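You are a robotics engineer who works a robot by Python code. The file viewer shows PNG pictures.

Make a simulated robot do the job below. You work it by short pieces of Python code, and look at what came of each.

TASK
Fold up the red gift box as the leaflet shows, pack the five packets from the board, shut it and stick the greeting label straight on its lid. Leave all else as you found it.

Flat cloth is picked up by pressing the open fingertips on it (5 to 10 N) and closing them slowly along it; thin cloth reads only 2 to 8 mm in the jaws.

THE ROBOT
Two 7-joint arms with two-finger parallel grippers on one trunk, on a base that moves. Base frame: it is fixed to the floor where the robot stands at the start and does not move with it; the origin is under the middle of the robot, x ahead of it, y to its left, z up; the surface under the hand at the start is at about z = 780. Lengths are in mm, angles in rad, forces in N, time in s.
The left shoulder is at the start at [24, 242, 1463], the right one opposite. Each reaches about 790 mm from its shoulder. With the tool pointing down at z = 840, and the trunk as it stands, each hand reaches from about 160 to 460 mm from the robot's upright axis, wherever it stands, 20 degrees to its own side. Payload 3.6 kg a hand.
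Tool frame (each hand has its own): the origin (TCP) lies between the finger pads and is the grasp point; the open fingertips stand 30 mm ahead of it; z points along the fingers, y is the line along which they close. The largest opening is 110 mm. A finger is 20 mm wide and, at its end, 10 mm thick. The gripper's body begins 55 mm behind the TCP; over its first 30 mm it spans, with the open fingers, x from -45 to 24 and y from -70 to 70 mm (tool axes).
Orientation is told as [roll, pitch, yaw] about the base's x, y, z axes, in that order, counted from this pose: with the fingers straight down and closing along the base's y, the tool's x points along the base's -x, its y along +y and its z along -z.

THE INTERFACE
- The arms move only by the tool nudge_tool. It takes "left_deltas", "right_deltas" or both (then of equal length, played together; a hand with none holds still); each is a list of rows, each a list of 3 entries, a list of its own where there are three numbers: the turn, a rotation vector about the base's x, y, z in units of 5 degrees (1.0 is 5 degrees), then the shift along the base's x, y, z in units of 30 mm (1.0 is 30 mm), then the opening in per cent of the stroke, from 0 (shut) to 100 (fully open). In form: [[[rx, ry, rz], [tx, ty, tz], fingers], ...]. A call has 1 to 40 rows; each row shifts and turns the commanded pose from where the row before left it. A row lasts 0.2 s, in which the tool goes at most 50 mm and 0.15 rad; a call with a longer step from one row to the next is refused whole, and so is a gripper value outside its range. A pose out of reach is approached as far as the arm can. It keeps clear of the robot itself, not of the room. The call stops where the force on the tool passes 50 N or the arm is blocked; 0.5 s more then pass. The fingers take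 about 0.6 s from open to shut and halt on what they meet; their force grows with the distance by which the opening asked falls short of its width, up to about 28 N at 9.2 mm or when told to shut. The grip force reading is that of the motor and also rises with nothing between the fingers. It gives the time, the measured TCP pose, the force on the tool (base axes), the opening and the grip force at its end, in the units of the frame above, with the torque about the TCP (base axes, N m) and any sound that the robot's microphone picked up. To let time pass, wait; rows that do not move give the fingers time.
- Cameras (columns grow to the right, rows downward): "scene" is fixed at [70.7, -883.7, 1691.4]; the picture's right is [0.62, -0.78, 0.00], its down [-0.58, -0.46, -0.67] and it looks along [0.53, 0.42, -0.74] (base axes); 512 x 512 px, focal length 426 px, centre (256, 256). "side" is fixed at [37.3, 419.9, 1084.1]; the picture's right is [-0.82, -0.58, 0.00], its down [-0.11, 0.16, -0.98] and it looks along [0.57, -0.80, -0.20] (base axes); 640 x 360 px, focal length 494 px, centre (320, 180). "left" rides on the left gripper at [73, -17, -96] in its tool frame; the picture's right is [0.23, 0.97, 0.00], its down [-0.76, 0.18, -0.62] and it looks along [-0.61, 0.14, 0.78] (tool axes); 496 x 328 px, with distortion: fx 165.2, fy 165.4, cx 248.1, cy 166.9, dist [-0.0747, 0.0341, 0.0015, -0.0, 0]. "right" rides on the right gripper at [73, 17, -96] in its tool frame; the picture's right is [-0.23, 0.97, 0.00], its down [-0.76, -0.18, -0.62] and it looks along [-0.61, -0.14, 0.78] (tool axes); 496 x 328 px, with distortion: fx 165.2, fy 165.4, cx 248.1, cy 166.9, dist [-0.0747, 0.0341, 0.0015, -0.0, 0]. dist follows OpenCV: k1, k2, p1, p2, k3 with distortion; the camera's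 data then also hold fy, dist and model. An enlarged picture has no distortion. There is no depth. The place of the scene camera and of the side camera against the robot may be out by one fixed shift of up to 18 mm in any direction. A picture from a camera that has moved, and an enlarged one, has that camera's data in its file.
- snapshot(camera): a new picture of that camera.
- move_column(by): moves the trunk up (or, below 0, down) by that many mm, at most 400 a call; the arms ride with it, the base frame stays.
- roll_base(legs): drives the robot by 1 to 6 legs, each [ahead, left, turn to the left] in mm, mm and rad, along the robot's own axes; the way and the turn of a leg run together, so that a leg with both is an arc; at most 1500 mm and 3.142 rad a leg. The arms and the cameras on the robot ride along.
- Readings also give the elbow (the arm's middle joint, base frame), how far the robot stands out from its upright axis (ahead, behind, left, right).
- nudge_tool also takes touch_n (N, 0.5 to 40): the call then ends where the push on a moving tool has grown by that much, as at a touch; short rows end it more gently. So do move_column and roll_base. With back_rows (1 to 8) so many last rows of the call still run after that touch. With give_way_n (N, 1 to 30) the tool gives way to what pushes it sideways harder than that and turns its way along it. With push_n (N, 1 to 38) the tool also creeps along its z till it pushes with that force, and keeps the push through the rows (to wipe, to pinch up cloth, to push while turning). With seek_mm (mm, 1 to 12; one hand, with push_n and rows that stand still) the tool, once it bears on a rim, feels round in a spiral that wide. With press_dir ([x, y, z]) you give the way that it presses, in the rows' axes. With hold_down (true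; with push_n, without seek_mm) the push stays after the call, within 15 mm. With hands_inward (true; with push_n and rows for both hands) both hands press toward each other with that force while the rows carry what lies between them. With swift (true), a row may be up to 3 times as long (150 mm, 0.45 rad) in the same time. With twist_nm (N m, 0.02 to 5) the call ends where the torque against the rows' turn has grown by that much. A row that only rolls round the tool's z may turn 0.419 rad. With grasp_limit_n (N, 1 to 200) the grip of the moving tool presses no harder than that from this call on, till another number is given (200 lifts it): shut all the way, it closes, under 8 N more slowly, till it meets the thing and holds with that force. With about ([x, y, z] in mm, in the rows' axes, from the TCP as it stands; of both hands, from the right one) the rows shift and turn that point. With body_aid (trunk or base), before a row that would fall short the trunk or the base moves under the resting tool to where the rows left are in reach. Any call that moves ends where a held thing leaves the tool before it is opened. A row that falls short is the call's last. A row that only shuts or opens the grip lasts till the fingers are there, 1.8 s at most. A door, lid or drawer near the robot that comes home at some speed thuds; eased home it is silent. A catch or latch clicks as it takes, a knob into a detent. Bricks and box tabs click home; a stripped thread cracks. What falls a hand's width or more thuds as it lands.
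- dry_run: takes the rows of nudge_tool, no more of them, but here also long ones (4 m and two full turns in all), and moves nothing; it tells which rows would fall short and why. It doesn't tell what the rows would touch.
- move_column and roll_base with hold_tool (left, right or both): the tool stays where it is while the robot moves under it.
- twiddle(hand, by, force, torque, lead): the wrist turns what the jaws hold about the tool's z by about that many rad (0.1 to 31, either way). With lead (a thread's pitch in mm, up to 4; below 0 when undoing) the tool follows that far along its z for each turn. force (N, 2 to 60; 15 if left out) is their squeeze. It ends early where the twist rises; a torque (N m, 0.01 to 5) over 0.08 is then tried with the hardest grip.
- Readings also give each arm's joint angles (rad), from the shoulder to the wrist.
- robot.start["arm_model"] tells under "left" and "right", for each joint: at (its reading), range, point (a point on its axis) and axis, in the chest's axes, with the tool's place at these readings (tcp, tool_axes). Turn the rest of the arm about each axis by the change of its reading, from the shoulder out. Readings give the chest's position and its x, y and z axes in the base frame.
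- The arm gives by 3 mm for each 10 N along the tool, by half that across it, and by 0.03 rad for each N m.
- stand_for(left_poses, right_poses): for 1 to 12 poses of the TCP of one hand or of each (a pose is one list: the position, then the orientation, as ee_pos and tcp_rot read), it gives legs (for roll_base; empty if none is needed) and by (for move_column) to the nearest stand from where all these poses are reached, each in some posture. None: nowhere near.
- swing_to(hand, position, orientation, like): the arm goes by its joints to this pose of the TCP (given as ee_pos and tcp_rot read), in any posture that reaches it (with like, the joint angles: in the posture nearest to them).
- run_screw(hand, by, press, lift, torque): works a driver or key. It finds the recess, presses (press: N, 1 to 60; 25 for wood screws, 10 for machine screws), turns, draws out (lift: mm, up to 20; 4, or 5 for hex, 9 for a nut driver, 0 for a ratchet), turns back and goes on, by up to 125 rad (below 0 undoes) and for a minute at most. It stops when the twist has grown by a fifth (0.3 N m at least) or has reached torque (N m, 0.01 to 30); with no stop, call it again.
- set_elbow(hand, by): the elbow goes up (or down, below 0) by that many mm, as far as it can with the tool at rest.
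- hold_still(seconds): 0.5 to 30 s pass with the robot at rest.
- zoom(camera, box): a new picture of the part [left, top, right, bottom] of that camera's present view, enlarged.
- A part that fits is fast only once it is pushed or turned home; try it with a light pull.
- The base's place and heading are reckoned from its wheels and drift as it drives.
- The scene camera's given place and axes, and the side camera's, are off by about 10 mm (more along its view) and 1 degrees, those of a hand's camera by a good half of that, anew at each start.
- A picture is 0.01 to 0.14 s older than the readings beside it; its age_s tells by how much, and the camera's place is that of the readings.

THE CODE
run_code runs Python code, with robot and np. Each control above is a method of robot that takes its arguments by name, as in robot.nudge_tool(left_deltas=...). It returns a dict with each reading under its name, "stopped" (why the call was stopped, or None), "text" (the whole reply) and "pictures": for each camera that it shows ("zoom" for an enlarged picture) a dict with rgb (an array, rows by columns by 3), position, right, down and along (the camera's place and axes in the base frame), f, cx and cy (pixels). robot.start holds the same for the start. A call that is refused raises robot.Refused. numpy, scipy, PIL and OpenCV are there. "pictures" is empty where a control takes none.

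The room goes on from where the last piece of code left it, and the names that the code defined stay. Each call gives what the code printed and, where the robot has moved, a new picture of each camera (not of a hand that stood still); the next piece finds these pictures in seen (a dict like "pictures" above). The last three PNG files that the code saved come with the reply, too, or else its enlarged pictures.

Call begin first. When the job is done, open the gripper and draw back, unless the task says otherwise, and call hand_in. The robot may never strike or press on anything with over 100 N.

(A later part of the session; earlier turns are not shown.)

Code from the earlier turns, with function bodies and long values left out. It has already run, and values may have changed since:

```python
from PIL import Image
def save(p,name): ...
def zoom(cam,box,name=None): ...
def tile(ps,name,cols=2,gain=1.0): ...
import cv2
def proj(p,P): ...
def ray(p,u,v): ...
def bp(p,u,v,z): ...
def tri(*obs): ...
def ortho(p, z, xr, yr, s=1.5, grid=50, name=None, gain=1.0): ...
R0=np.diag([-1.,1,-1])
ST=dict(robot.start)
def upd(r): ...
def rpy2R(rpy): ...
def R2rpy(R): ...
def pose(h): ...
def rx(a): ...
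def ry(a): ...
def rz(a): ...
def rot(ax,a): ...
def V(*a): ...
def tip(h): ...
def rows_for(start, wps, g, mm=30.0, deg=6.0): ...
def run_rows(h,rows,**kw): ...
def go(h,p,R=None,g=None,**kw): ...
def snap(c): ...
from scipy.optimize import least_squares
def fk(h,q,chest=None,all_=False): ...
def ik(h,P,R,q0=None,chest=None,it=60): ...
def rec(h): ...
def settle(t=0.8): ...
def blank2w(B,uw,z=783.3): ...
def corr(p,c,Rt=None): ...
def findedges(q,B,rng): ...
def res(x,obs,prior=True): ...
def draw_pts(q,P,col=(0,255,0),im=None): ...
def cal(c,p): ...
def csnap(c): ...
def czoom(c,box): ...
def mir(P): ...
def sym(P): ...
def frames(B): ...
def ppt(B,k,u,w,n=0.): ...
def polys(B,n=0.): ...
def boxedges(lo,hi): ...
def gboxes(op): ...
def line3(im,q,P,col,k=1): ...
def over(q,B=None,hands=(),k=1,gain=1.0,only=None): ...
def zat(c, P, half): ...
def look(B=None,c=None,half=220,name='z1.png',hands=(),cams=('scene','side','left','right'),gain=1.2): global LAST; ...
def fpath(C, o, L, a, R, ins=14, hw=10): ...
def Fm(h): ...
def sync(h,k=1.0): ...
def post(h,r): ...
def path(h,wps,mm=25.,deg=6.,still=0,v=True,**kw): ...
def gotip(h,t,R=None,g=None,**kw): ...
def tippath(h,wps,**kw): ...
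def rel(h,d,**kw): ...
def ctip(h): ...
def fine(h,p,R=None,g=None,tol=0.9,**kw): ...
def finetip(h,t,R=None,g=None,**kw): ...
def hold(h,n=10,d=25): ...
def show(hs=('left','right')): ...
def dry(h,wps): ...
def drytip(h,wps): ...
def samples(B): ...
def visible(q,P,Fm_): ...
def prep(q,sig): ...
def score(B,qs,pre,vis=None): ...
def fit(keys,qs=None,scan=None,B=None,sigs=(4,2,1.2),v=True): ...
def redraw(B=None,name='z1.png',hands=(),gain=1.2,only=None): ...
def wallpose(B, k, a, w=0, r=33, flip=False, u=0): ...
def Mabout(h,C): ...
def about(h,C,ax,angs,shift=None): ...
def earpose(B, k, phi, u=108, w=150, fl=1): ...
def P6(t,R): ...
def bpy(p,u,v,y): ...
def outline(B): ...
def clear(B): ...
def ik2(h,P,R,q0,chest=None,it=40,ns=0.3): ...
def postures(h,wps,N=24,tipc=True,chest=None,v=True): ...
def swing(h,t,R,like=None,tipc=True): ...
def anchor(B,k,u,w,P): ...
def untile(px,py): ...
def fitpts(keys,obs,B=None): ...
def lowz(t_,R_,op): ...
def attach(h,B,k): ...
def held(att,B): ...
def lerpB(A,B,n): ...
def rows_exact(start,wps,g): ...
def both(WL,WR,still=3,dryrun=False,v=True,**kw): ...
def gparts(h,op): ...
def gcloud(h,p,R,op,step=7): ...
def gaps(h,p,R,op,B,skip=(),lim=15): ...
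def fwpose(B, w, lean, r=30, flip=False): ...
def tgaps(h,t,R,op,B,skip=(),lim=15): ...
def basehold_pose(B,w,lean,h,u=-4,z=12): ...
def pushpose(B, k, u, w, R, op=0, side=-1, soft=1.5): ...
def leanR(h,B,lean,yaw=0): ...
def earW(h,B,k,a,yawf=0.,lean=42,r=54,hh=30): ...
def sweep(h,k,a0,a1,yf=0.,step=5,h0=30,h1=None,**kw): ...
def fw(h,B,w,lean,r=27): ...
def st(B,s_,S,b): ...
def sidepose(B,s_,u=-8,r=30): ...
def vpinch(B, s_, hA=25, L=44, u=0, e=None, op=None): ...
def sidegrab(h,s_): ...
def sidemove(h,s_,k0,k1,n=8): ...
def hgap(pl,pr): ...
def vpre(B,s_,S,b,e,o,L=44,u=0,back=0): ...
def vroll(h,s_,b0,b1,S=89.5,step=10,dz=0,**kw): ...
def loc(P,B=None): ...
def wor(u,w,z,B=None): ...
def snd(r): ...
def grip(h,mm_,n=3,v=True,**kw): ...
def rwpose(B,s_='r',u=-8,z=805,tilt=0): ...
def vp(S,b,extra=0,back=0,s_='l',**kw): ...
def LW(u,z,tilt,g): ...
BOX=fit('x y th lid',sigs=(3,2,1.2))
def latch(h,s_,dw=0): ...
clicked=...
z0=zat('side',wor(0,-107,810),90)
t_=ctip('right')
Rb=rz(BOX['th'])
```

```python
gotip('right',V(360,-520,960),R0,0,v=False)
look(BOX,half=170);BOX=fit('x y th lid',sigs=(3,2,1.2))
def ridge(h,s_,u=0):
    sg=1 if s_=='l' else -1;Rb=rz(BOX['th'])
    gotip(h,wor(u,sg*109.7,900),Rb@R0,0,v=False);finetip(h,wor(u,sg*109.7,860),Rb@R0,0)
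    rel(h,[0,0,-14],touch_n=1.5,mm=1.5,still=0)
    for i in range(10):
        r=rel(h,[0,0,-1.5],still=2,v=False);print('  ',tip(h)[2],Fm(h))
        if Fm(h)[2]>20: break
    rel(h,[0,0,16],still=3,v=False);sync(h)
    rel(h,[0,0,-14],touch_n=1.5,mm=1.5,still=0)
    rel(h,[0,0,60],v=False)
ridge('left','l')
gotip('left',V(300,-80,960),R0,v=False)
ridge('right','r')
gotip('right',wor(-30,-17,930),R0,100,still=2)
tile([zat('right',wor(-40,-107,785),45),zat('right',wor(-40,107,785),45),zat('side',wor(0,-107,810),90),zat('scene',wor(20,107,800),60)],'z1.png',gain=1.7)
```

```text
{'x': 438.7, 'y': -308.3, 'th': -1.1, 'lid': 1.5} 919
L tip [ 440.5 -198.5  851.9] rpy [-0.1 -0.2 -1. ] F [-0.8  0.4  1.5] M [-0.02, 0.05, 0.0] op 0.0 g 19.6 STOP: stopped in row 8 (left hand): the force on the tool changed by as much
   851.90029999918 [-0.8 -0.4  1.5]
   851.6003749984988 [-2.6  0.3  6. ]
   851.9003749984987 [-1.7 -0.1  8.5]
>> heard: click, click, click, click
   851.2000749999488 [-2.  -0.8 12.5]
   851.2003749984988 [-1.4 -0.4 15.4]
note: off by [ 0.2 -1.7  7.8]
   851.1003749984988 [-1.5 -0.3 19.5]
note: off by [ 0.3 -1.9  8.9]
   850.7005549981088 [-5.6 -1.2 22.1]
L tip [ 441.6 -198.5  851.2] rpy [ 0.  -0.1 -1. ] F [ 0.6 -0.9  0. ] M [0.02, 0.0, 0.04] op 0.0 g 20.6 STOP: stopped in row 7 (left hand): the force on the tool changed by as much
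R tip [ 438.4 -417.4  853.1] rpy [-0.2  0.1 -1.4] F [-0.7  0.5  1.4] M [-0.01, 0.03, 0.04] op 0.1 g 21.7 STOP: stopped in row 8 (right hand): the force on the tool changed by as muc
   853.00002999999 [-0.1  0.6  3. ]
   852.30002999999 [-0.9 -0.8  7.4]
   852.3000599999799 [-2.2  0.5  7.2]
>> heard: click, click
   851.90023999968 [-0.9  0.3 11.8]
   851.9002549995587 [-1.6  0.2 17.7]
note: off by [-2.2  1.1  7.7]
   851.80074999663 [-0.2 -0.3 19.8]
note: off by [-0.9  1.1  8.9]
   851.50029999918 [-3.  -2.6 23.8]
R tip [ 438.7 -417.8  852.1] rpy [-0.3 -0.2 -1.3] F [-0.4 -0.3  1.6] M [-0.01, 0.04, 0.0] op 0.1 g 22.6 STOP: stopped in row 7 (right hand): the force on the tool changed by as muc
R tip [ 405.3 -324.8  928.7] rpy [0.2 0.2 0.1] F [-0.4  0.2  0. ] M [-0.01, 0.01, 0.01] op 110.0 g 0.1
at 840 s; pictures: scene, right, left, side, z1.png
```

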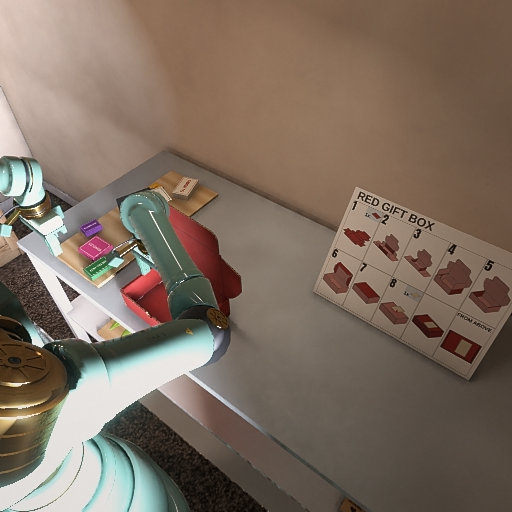

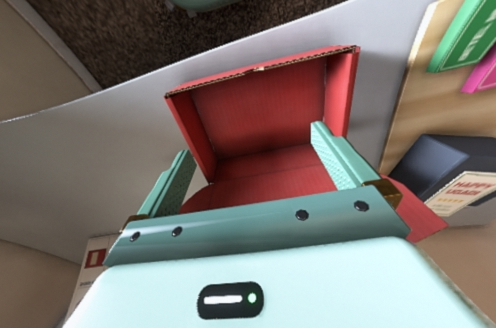

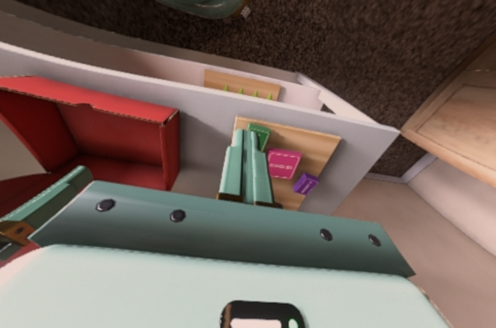

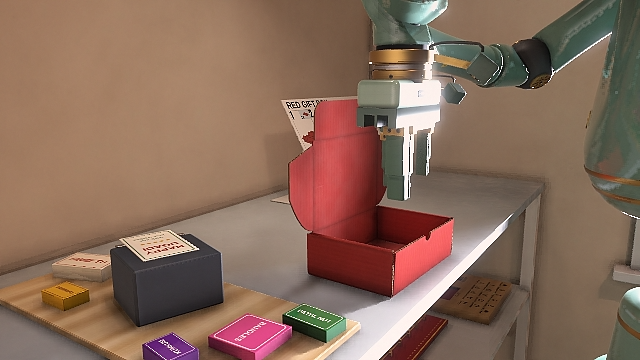

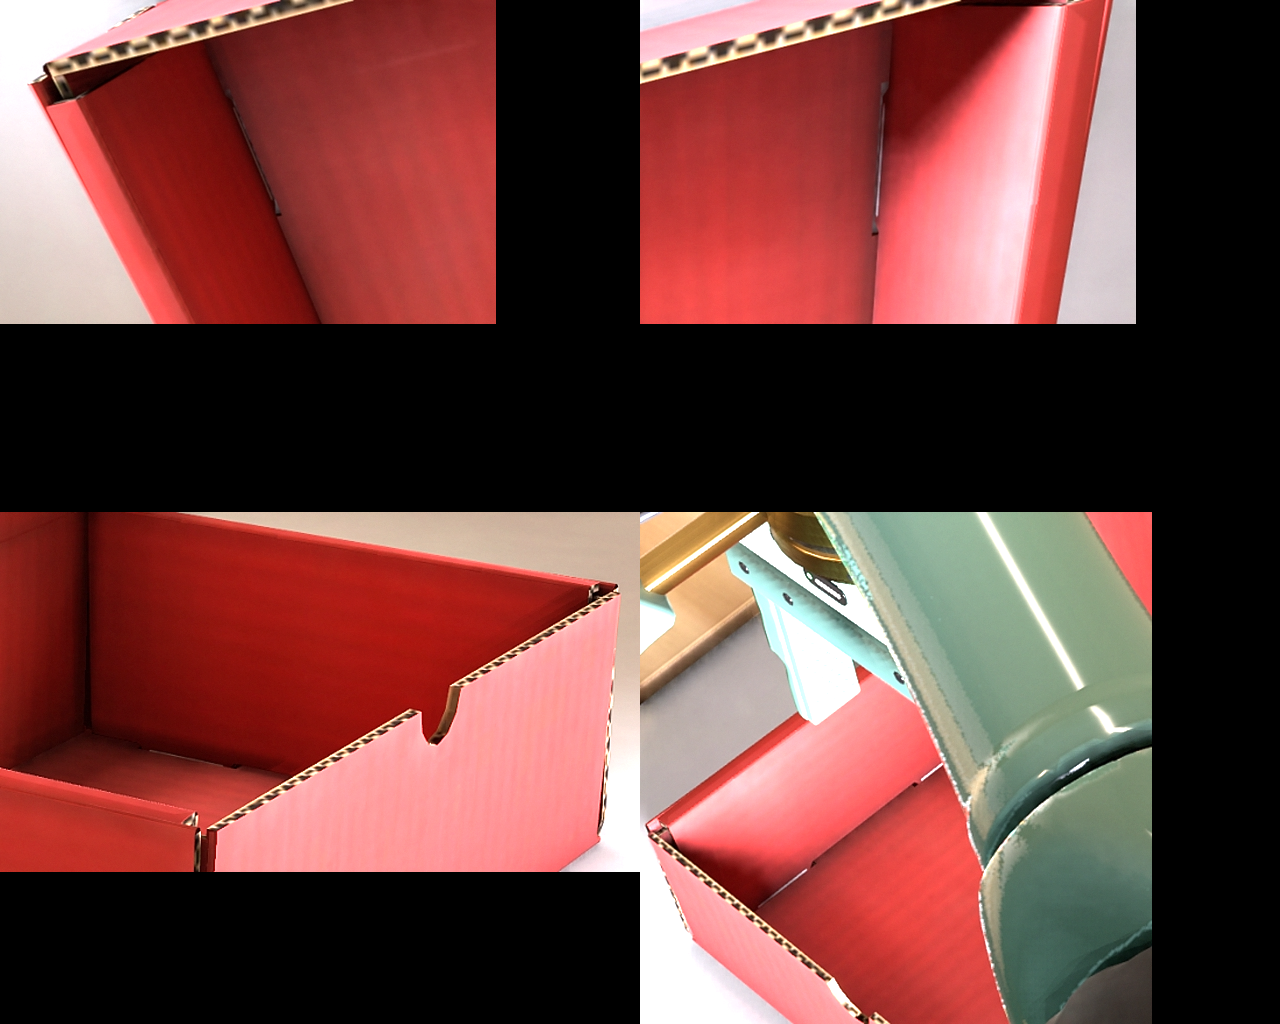

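```python
gotip('right',V(330,-560,960),R0,50,v=False)
gotip('left',V(280,-60,980),R0,100,v=False);settle(0.8)
qs=zat('scene',V(610,45,800),290);qd=zat('side',V(560,45,810),260)
save(qs,'a.png');save(qd,'b.png')
o1=ortho(qs,815,(330,900),(-110,200),s=2.0,grid=50,gain=1.2)
Image.fromarray(o1).save('z1.png')
Image.fromarray(cv2.resize(qs['rgb'],None,fx=2,fy=2,interpolation=cv2.INTER_CUBIC)).save('a.png')
Image.fromarray(cv2.resize(qd['rgb'],None,fx=2,fy=2,interpolation=cv2.INTER_CUBIC)).save('b.png')
```

```text
at 844 s; pictures: scene, right, left, side, z1.png, a.png, b.png
```

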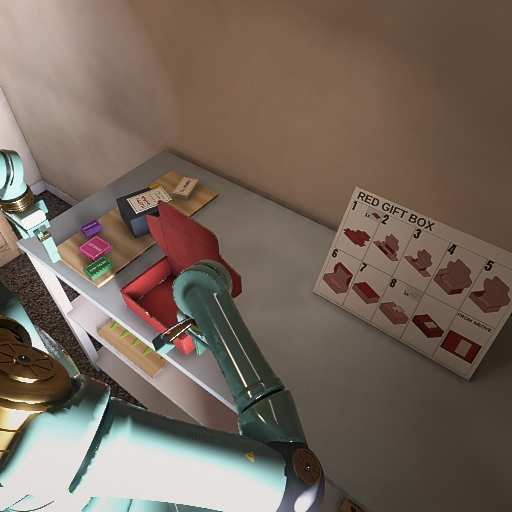

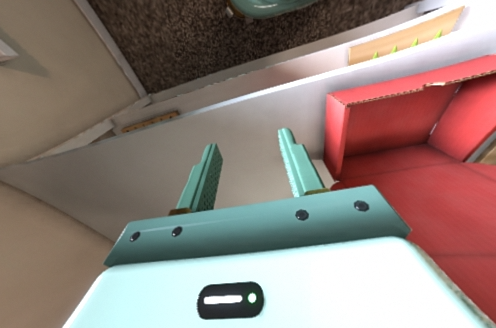

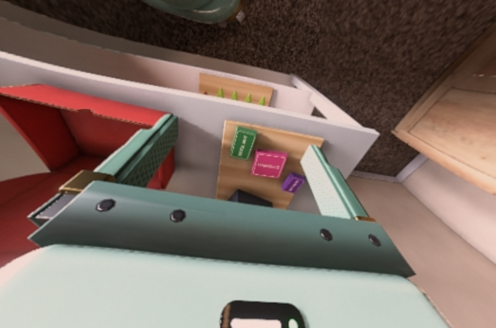

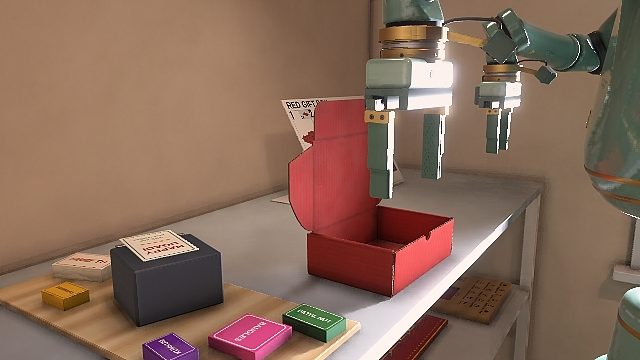

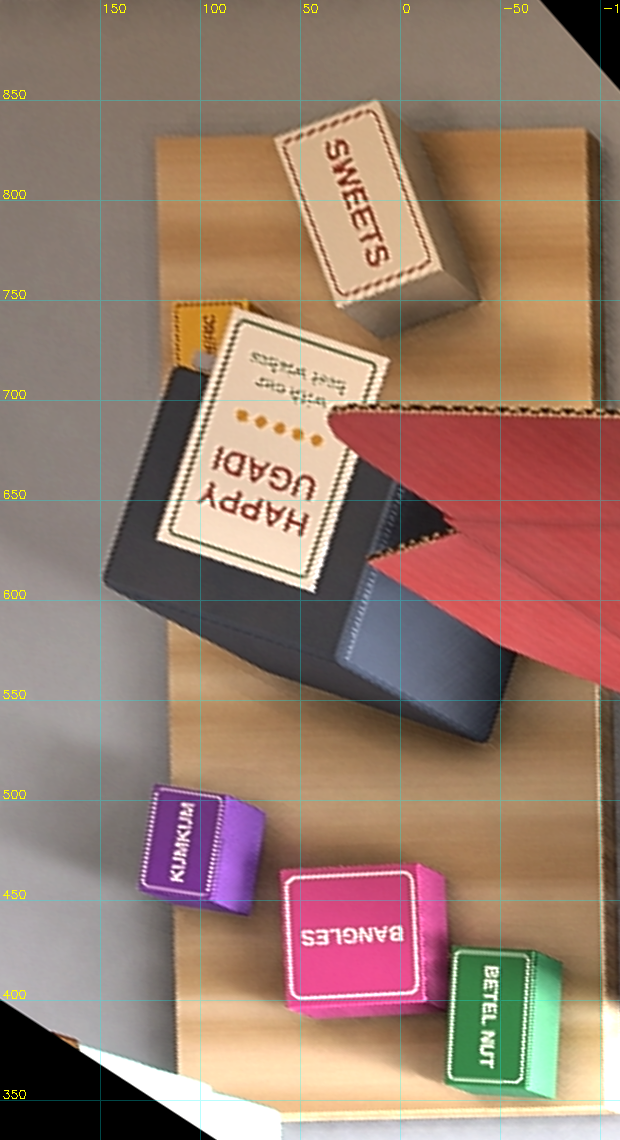

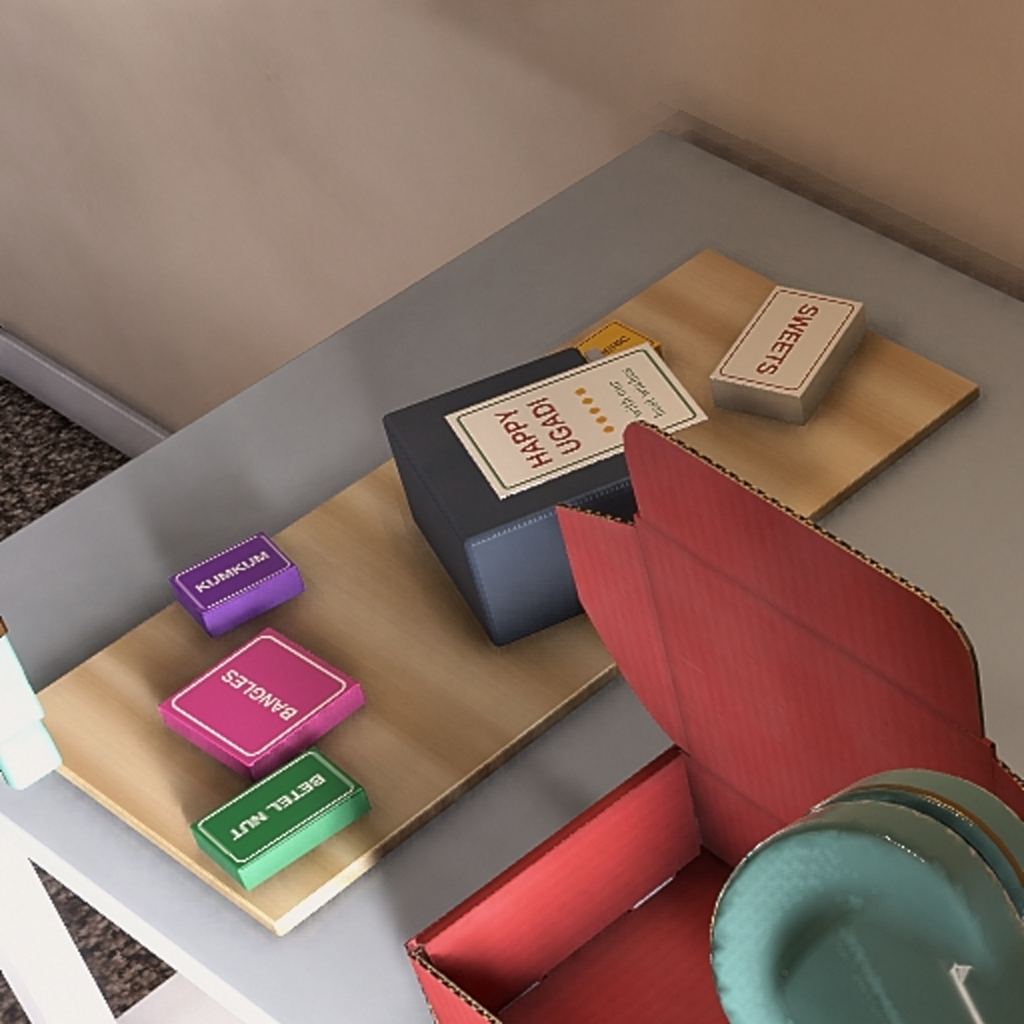

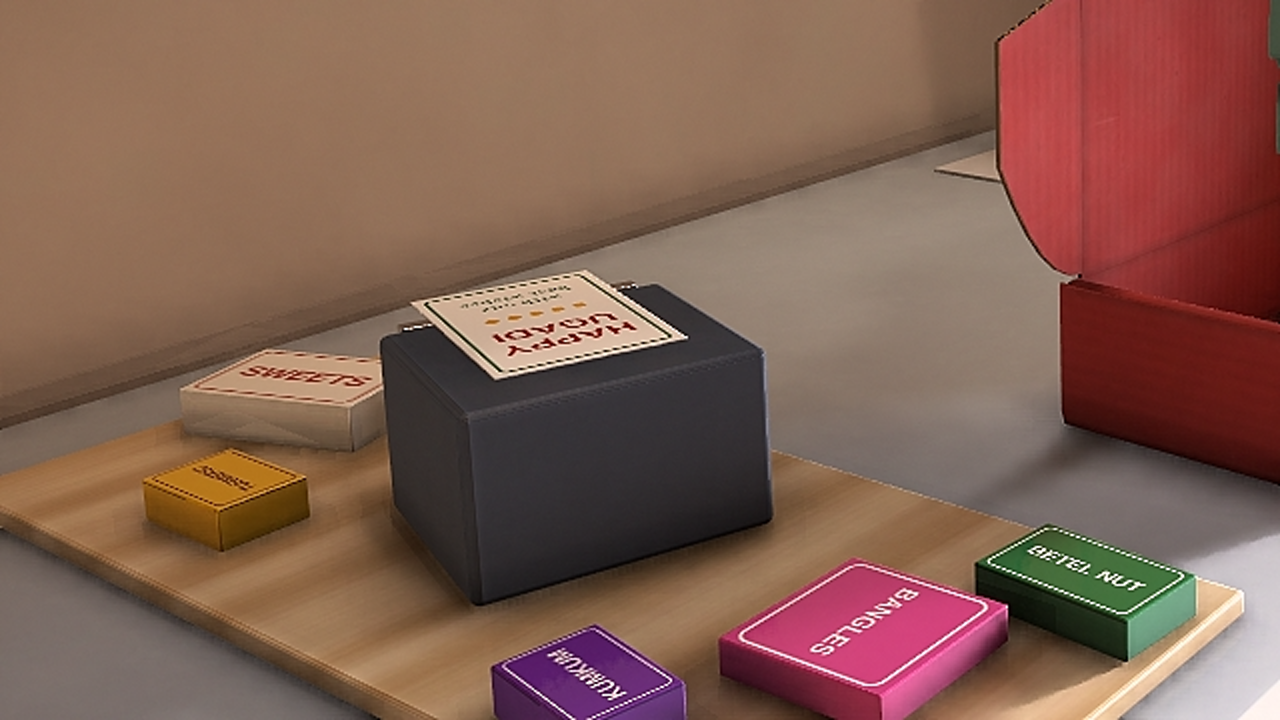

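```python
def cpt(c,a,b,top=True,zb=None):
    x,y,yaw,L,W,zt=c[:6];return V(x,y,zt if top else zb)+rz(yaw)@V(a*L/2,b*W/2,0)
# corner code: (a,b,top) a=+1 far, b=+1 left
OBS={'betel':([400,-25,0,68,42,808],[('s',-1,1,1,191,821),('s',1,1,1,311,748),('s',1,-1,1,368,795),('s',-1,-1,1,236,875),('s',-1,-1,0,246,890),('d',1,-1,1,1045,524),('d',-1,-1,1,1196,578),('d',-1,1,1,1128,619),('d',1,1,1,975,562),('d',-1,1,0,1126,660),('d',-1,-1,0,1195,617)]),
'bangles':([435,35,0,70,70,806],[('s',-1,1,1,159,706),('s',1,1,1,268,628),('s',1,-1,1,359,686),('s',-1,-1,1,246,765),('d',1,-1,1,853,557),('d',-1,-1,1,1007,605),('d',-1,1,1,882,692),('d',1,1,1,720,639),('d',-1,-1,0,1007,641),('d',1,1,0,721,679)]),
'kumkum':([480,110,-8,52,35,812],[('s',-1,1,1,170,580),('s',1,1,1,262,532),('s',1,-1,1,297,568),('s',-1,-1,1,199,617),('s',-1,-1,0,211,637),('s',1,-1,0,304,589),('d',1,-1,1,597,624),('d',-1,-1,1,685,683),('d',1,1,1,492,667)]),
'turmeric':([730,100,0,50,40,810],[('s',1,1,1,611,320),('s',1,-1,1,661,345),('d',1,-1,1,231,448),('d',-1,-1,1,306,476),('d',-1,1,1,218,511),('d',1,1,1,143,481),('d',-1,1,0,221,550),('d',-1,-1,0,309,514),('d',1,1,0,146,518)]),
'sweets':([800,20,20,88,55,815],[('s',1,1,1,779,286),('s',1,-1,1,863,302),('s',-1,-1,1,799,398),('s',-1,1,1,710,376),('s',-1,-1,0,801,424),('s',1,-1,0,865,331),('s',-1,1,0,715,404),('d',1,-1,1,263,348),('d',1,1,1,181,391),('d',-1,1,1,348,407),('d',-1,1,0,351,451),('d',1,1,0,184,433)]),
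'disp':([620,20,-18,100,120,868],[('s',-1,1,1,383,417),('s',1,1,1,577,348),('s',-1,-1,1,467,542),('s',-1,-1,0,498,647),('d',1,1,1,380,337),('d',-1,1,1,468,416),('d',-1,-1,1,765,349),('d',1,-1,1,655,284),('d',-1,1,0,478,607),('d',-1,-1,0,774,522)])}
PK={}
for n,(c0,ob) in OBS.items():
    def f(c):
        o=[]
        for cam,a,b,t,px,py in ob:
            o+=list(proj(qs if cam=='s' else qd,cpt(c,a,b,t,c[6]))[0]-[px/2,py/2])
        return o
    r=least_squares(f,c0+[790]);PK[n]=r.x;print(n,r.x.round(1),'h',round(r.x[5]-r.x[6],1),'rms',np.sqrt(np.mean(r.fun**2)).round(2))
LB=[((445,416),(496,379)),((500,499),(688,338)),((707,419),(586,269)),((652,343),(411,302))]
for a,b in LB: print(tri((qs,a[0]/2,a[1]/2),(qd,b[0]/2,b[1]/2)))
```

```text
betel [394.8 -37.3  -3.9  70.2  41.3 805.7 791. ] h 14.7 rms 1.31
bangles [436.4  33.9   3.1  69.4  69.3 804.4 789.7] h 14.8 rms 0.77
kumkum [481.7 115.2  -9.1  54.2  37.5 807.5 792.2] h 15.3 rms 0.44
turmeric [727.7 100.7   3.   52.8  38.  807.2 790.6] h 16.6 rms 0.41
sweets [800.5  23.6  20.4  89.8  54.2 811.5 790.9] h 20.6 rms 0.73
disp [610.7  16.3 -17.9 109.5 117.1 864.6 791.1] h 73.5 rms 0.69
(array([596.8,  61.8, 866.5]), [0.5, 0.5])
(array([572.1, -10.9, 866.4]), [0.0, 0.0])
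(array([681. , -47.4, 867. ]), [0.0, 0.0])
(array([707.7,  24. , 865.6]), [0.2, 0.2])
at 844 s; pictures: none, as the robot has not moved
```

```python
def Rg(yaw,tilt=0,flip=False): return rz(yaw)@ry(-tilt)@(rz(180) if flip else np.eye(3))@R0
for h in('left','right'):
  for n,yaw in(('turmeric',3),('sweets',20.4)):
    for tilt,flip in((0,False),(15,True),(30,True),(45,True)):
        c=PK[n];r=robot.stand_for(**{h+'_poses':[P6(V(c[0],c[1],795),Rg(yaw,tilt,flip))]})
        print(h,n,tilt,{k:v for k,v in r.items() if k in('legs','by')} if r else None, r['text'][:0] if r else '')
print(r['text'])
```

```text
left turmeric 0 {'legs': [[0.0, 225.0, 0.0], [0.0, 0.0, -0.524]], 'by': -400.0} 
left turmeric 15 {'legs': [[0.0, 75.0, 0.0], [0.0, 0.0, -0.262]], 'by': -400.0} 
left turmeric 30 {'legs': [], 'by': -400.0} 
left turmeric 45 {'legs': [], 'by': -300.0} 
left sweets 0 {'legs': [[0.0, 225.0, 0.0], [0.0, 0.0, -0.524]], 'by': -400.0} 
left sweets 15 {'legs': [[0.0, 150.0, 0.0], [0.0, 0.0, -0.524]], 'by': -400.0} 
left sweets 30 {'legs': [[0.0, 0.0, -0.262]], 'by': -400.0} 
left sweets 45 {'legs': [], 'by': -400.0} 
right turmeric 0 {'legs': [[0.0, 225.0, 0.0], [0.0, 0.0, 1.047]], 'by': -400.0} 
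right turmeric 15 {'legs': [[0.0, 300.0, 0.0], [0.0, 0.0, 0.524]], 'by': -400.0} 
right turmeric 30 {'legs': [[0.0, 300.0, 0.0], [0.0, 0.0, 0.524]], 'by': -300.0} 
right turmeric 45 {'legs': [[0.0, 300.0, 0.0], [0.0, 0.0, 0.262]], 'by': -400.0} 
right sweets 0 {'legs': [[525.0, 900.0, 0.0]], 'by': 0.0} 
right sweets 15 {'legs': [[0.0, 150.0, 0.0], [0.0, 0.0, 1.047]], 'by': -400.0} 
right sweets 30 {'legs': [[0.0, 225.0, 0.0], [0.0, 0.0, 0.524]], 'by': -400.0} 
right sweets 45 {'legs': [[0.0, 150.0, 0.0], [0.0, 0.0, 0.524]], 'by': -400.0} 
legs: [[0.0, 150.0, 0.0], [0.0, 0.0, 0.524]]
by: -400.0
at 844 s; pictures: scene, side
```

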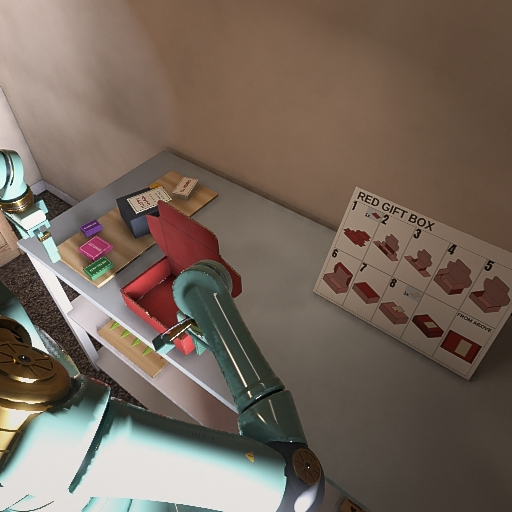

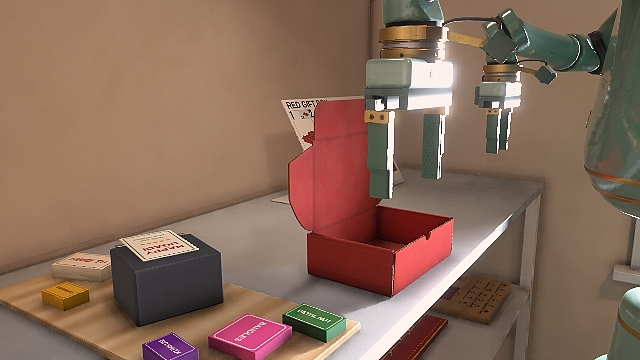

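```python
p,R,pts,axs=fk('left',ST['left_joint angles'],None,True)
print(pts.round(),p.round());print(np.linalg.norm(pts[3]-pts[1]),np.linalg.norm(pts[5]-pts[3]),np.linalg.norm(p-pts[5]))
print(ST['chest position'],robot.start['chest position'],robot.start['chest axes'])
def chestat(x,y,hd,z,pit=3.2,fx=20): return (V(x,y,z)+rz(hd)@V(fx,0,0),rz(hd)@ry(pit))
def reach(h,t,R,ch,N=8):
    s=postures(h,[(t,R)],N=N,chest=ch,v=False)
    return (round(s[0][0],2),s[0][1].round(1).tolist(),s[0][4].round().tolist()) if s else None
for (x,y,hd,z) in((20,-150,-35,1200),(20,-150,-50,1200),(20,-130,-50,1120),(20,-100,-65,1200)):
    ch=chestat(x,y,hd,z);print(x,y,hd,z)
    for n,t,R in(('sweets',V(780,16,795),Rg(20,0,True)),('sw12',V(780,16,795),Rg(20,12,True)),('turm',V(728,100,795),Rg(3,0,True)),('box',wor(0,0,790),Rg(0,0,True)),('box',wor(0,0,790),Rg(0,0,False)),('betel',V(395,-37,795),Rg(-4))):
        print('   ',n,reach('left',t,R,ch))
```

```text
[[  42. -186. 1316.]
 [  42. -118. 1316.]
 [  55.  -28. 1293.]
 [ 113.  175. 1230.]
 [ 181.  109. 1212.]
 [ 278.  -61. 1201.]
 [ 278.  -61. 1146.]] [ 278.  -61. 1011.]
313.32931524151314 289.47874594696975 190.01434896141703
[21.8, -359.3, 1316.5] [3.6, -0.8, 1462.9] [[0.9999, 0.0, -0.0105], [0.0, 1.0, 0.0001], [0.0105, -0.0001, 0.9999]]
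20 -150 -35 1200
    sweets None
    sw12 (np.float64(0.73), [0.8, 0.6, -0.0, 0.8, 0.8, -1.7, -2.1], [452.0, 49.0, 1028.0])
    turm (np.float64(0.8), [1.1, 1.1, -1.4, 0.8, -2.0, 1.4, -0.0], [464.0, 157.0, 1118.0])
    box (np.float64(0.87), [1.1, 0.5, -1.4, 1.6, 1.6, -1.8, -0.8], [461.0, -22.0, 1047.0])
    box (np.float64(0.7), [1.0, 0.5, -1.3, 1.6, 1.6, -1.9, 2.3], [455.0, -21.0, 1037.0])
    betel (np.float64(0.15), [0.8, 1.3, -1.5, 2.4, -2.7, 1.5, -1.9], [418.0, 229.0, 1127.0])
20 -150 -50 1200
    sweets (np.float64(0.7), [0.5, 0.9, 0.2, 0.7, 1.3, -1.9, -2.0], [494.0, 46.0, 1044.0])
    sw12 (np.float64(1.07), [0.2, 0.9, 0.2, 1.1, 1.2, -1.7, -1.9], [462.0, 89.0, 1021.0])
    turm (np.float64(0.96), [-0.2, 1.4, -0.2, 1.1, -1.8, 1.3, 0.0], [477.0, 161.0, 1146.0])
    box (np.float64(0.61), [0.9, 0.8, -1.3, 1.9, 1.6, -1.8, -0.7], [505.0, -29.0, 1048.0])
    box (np.float64(0.55), [1.4, 0.8, -1.9, 1.9, -2.3, 1.4, -1.5], [534.0, -63.0, 1130.0])
    betel (np.float64(0.02), [-1.0, 1.1, 0.3, 2.5, -2.8, 1.5, -2.1], [385.0, 234.0, 1115.0])
20 -130 -50 1120
    sweets (np.float64(0.92), [0.7, 1.2, -0.5, 1.0, 1.9, -1.8, -1.8], [509.0, 115.0, 1041.0])
    sw12 (np.float64(1.13), [0.5, 1.4, -0.6, 1.3, 1.7, -1.5, -1.6], [497.0, 152.0, 1067.0])
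    turm (np.float64(0.89), [-0.2, 1.2, 0.5, 1.3, 1.8, -2.0, -2.0], [453.0, 189.0, 1014.0])
    box (np.float64(0.56), [1.5, 0.8, -1.8, 2.0, -2.2, 1.6, 1.6], [539.0, -48.0, 1088.0])
    box (np.float64(0.56), [1.5, 0.8, -1.8, 2.0, -2.2, 1.6, -1.6], [539.0, -49.0, 1091.0])
    betel None
20 -100 -65 1200
    sweets (np.float64(0.93), [-0.2, 1.6, -0.6, 1.0, -1.4, 1.1, 0.4], [547.0, 80.0, 1174.0])
    sw12 (np.float64(0.85), [0.7, 0.4, 1.5, 1.3, 1.9, 1.8, -0.7], [475.0, -122.0, 993.0])
    turm (np.float64(0.74), [-0.4, 1.8, -1.0, 1.2, -0.3, 0.7, -0.3], [551.0, 62.0, 1241.0])
    box (np.float64(0.54), [0.7, 1.0, -1.1, 2.0, 1.6, -1.7, -0.6], [538.0, -41.0, 1062.0])
    box (np.float64(0.5), [1.3, 1.1, -1.8, 2.0, -2.4, 1.4, -1.4], [559.0, -73.0, 1129.0])
    betel None
at 844 s; pictures: none, as the robot has not moved
```

```python
def pkedges(c):
    T=[cpt(c,a,b) for a,b in((1,1),(1,-1),(-1,-1),(-1,1),(1,1))];E=[np.array(T)]
    for t in T[:4]: E.append(np.array([t,[t[0],t[1],c[6]]]))
    return E
def overp(q,k=1.5,gain=1.2,B=None,names=None,hands=()):
    im=over(q,B,hands,k=k,gain=gain)
    for n,c in PK.items():
        if names is None or n in names:
            for e in pkedges(c): line3(im,q,e,(0,255,255),k)
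    return im
def ppose(n,du=0,dz=2.7,turn=0,tilt=0,flip=False):
    c=PK[n];R=Rg(c[2]+turn,tilt,flip)
    return V(c[0],c[1],c[6]+dz+10*np.sin(np.radians(abs(tilt))))+rz(c[2]+turn)@V(du,0,0),R
for n in PK: PK[n][6]=791
print(ST['left_joint angles'])
for n,kw in(('betel',dict(du=-12)),('kumkum',{}),('bangles',dict(turn=-90))):
    t_,R_=ppose(n,**kw);print(n,drytip('left',[(t_+[0,0,100],R_),(t_,R_),(t_+[0,0,120],R_),(wor(-25,0,910),R_),(wor(-25,0,786),R_)])[:200])
t_,R_=ppose('betel',du=-12)
gotip('left',t_+[0,0,110],R_,54/1.1,v=False);finetip('left',t_+[0,0,45],R_)
tile([overp(csnap('left'),2),overp(zat('left',cpt(PK['betel'],0,0),70),2)],'z1.png')
```

```text
[0.585, 1.286, -0.922, 2.416, 1.709, -1.838, 1.63]
betel every row is in reach
kumkum every row is in reach
bangles every row is in reach
at 850 s; pictures: scene, left, side, z1.png
```

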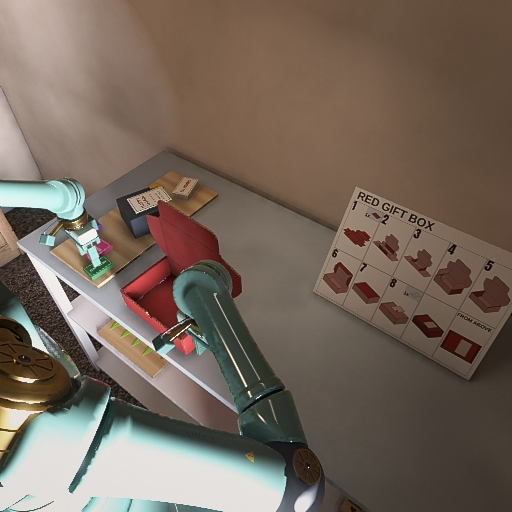

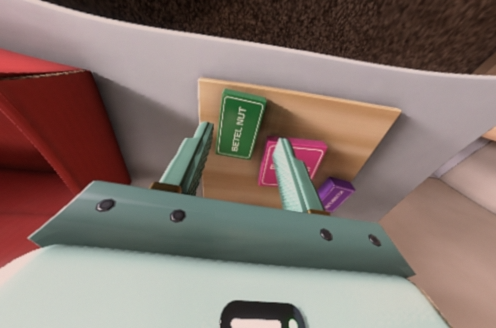

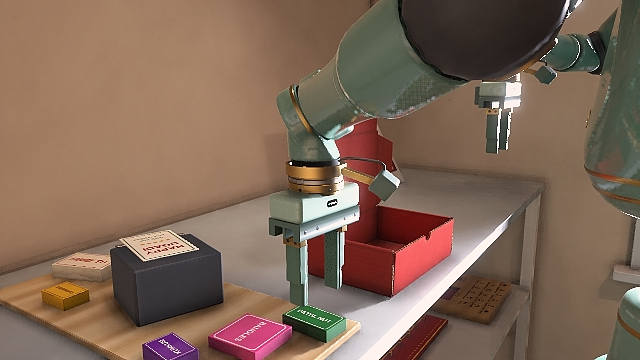

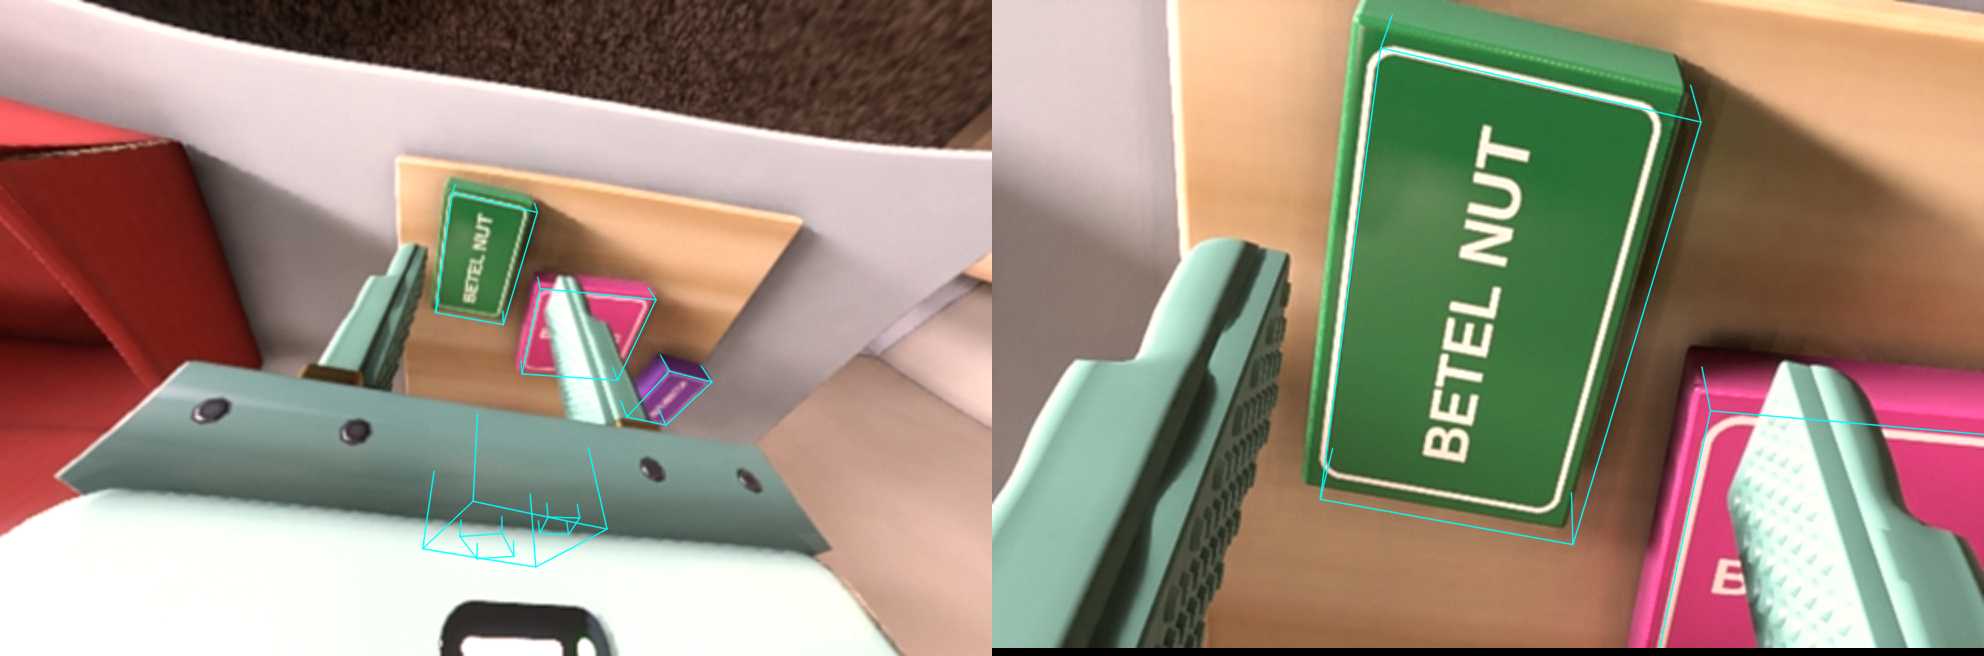

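```python
tile([overp(zat('left',tip('left'),50),2,hands=['left']),overp(zat('side',tip('left')-[0,0,15],70),1.5,hands=['left']),overp(zat('scene',tip('left')-[0,0,15],70),1.3,hands=['left'])],'z1.png')
```

```text
at 850 s; pictures: z1.png
```

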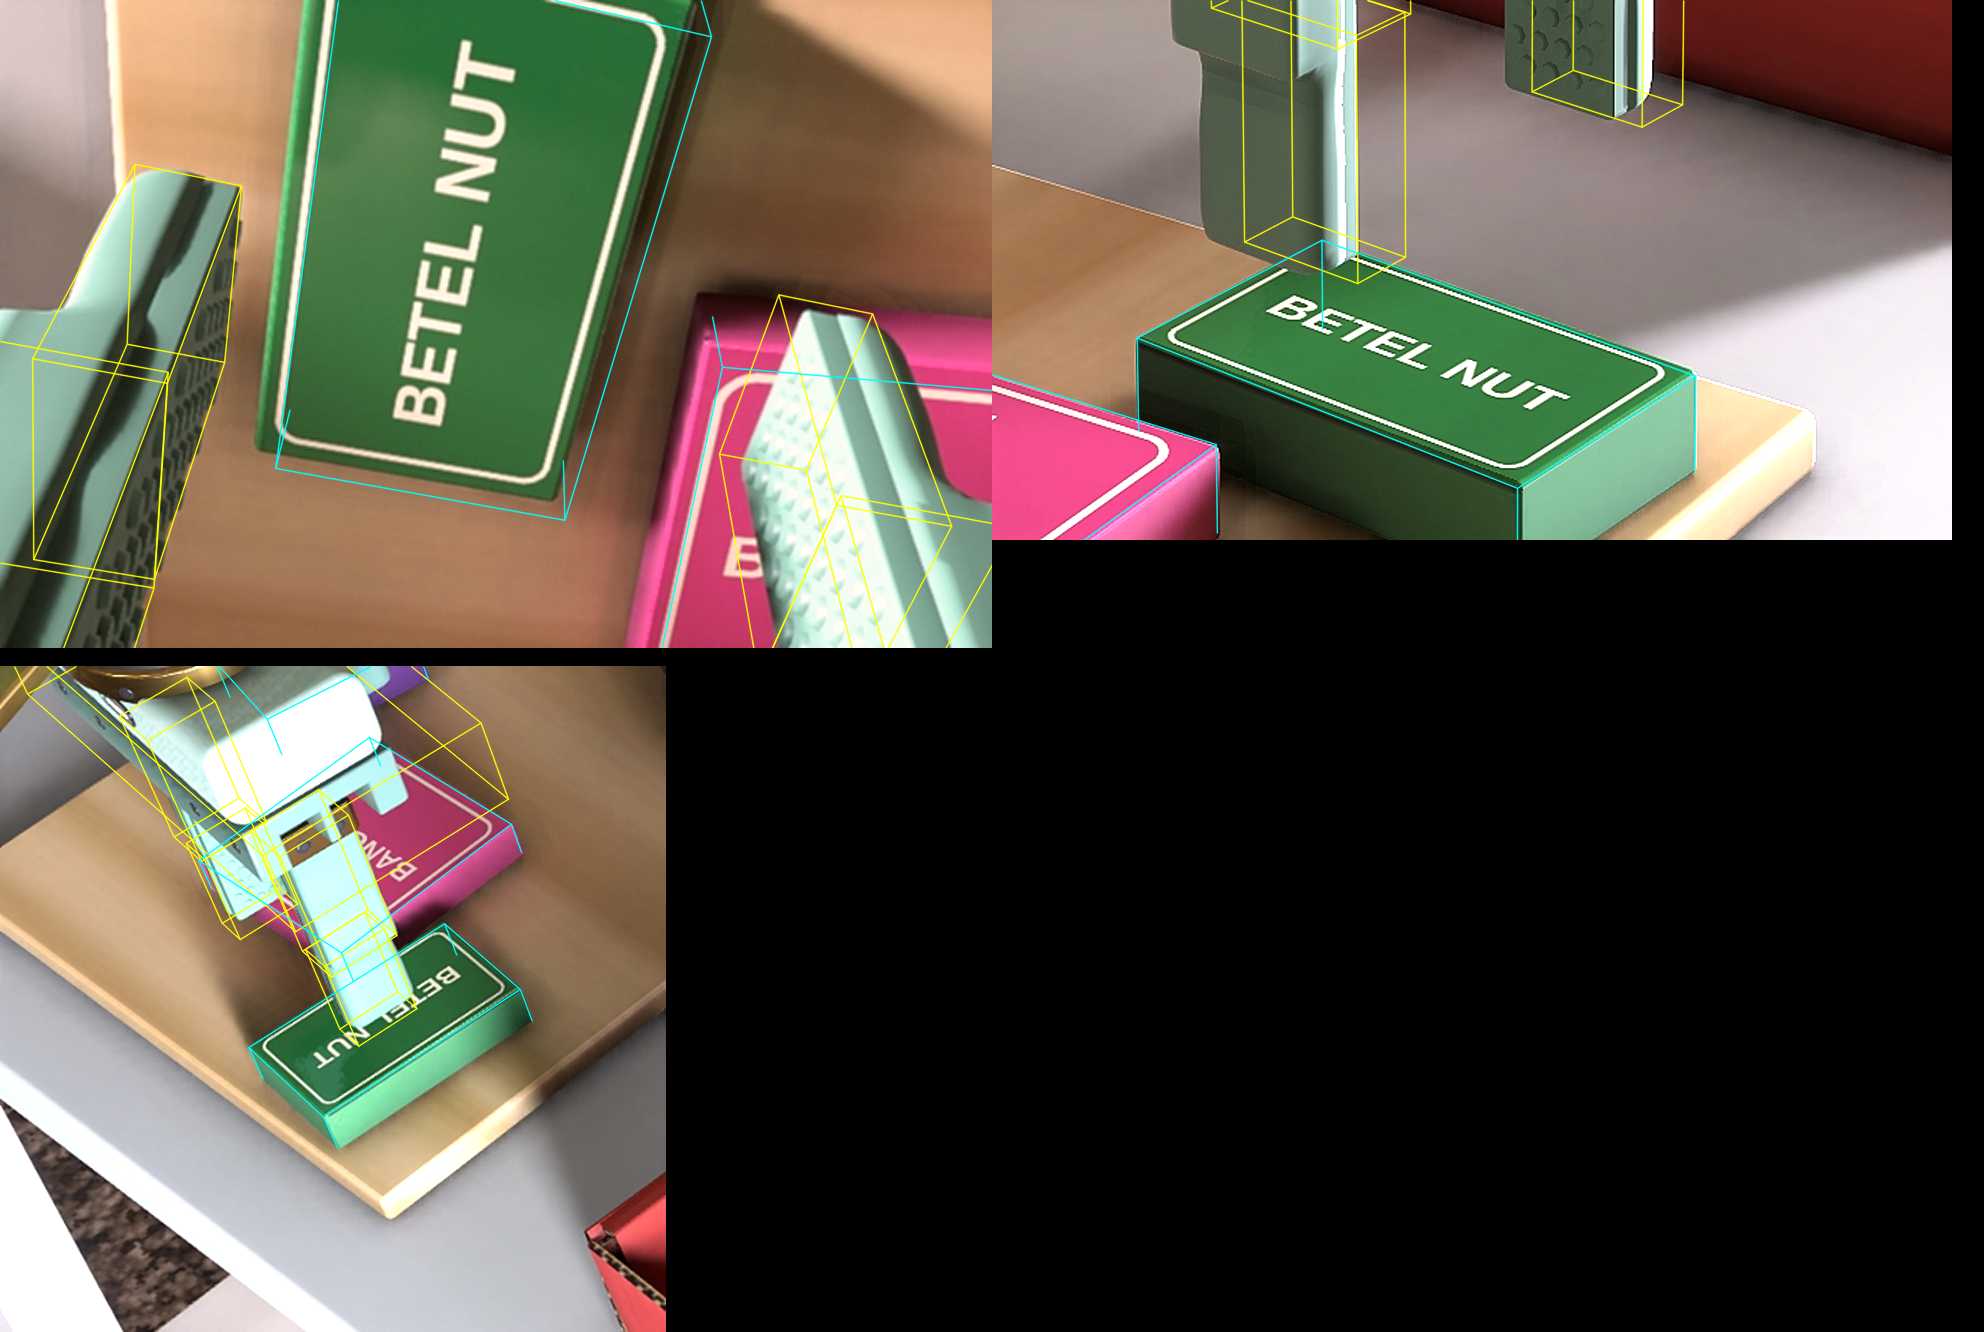

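```python
for n in PK: PK[n][0]-=3.5;PK[n][1]-=2.7
PK['betel'][2]=-3.0
def pick(h,n,wd,N=10,**kw):
    t_,R_=ppose(n,**kw)
    finetip(h,t_+[0,0,18],R_,(wd+13)/1.1)
    r=gotip(h,t_,R_,touch_n=3,mm=4,still=2)
    grip(h,wd+3,n=2,v=False)
    grip(h,0,n=6,grasp_limit_n=N)
    p,R=pose(h);c=PK[n]
    # packet in tool frame: centred and aligned across the jaws
    l=R.T@(V(c[0],c[1],c[6])-p);l[1]=0
    return l
lb=pick('left','betel',41,du=-12);print(lb)
rel('left',[0,0,25],mm=8,still=2);rel('left',[0,0,85],v=False)
gotip('left',wor(-34,-62,900),rz(BOX['th'])@R0,still=3)
look(BOX,half=150);Bh=fit('x y th',qs=[LAST['left']],sigs=(3,2,1.2));Bs=fit('x y th',qs=[LAST['scene'],LAST['side']],sigs=(3,2,1.2));redraw(Bh,hands=['left'])
```

```text
L tip [378.7 -39.1 794.2] rpy [-0.2 -0.1 -2.8] F [-0.7 -0.5 -0.8] M [0.02, -0.03, 0.02] op 53.8 g 0.0 
L tip [379.1 -39.4 794.3] rpy [-0.1  0.1 -3.3] F [ 0.8  1.1 -0.3] M [0.01, -0.04, 0.01] op 41.4 g 8.3 
[-12.2   0.   33.3]
L tip [378.3 -38.4 819.7] rpy [-0.1  0.1 -3.3] F [-0.6  0.2 -0.1] M [-0.02, -0.01, 0.01] op 41.4 g 7.8 
L tip [ 402.3 -369.1  900.6] rpy [ 0.2 -0.1 -1.1] F [-1.2 -0.1  0.6] M [0.01, 0.01, -0.03] op 41.4 g 7.6 
{'x': 438.7, 'y': -307.4, 'th': -1.6} 240
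{'x': 437.9, 'y': -306.5, 'th': -1.4} 484
at 863 s; pictures: scene, left, side, z1.png
```

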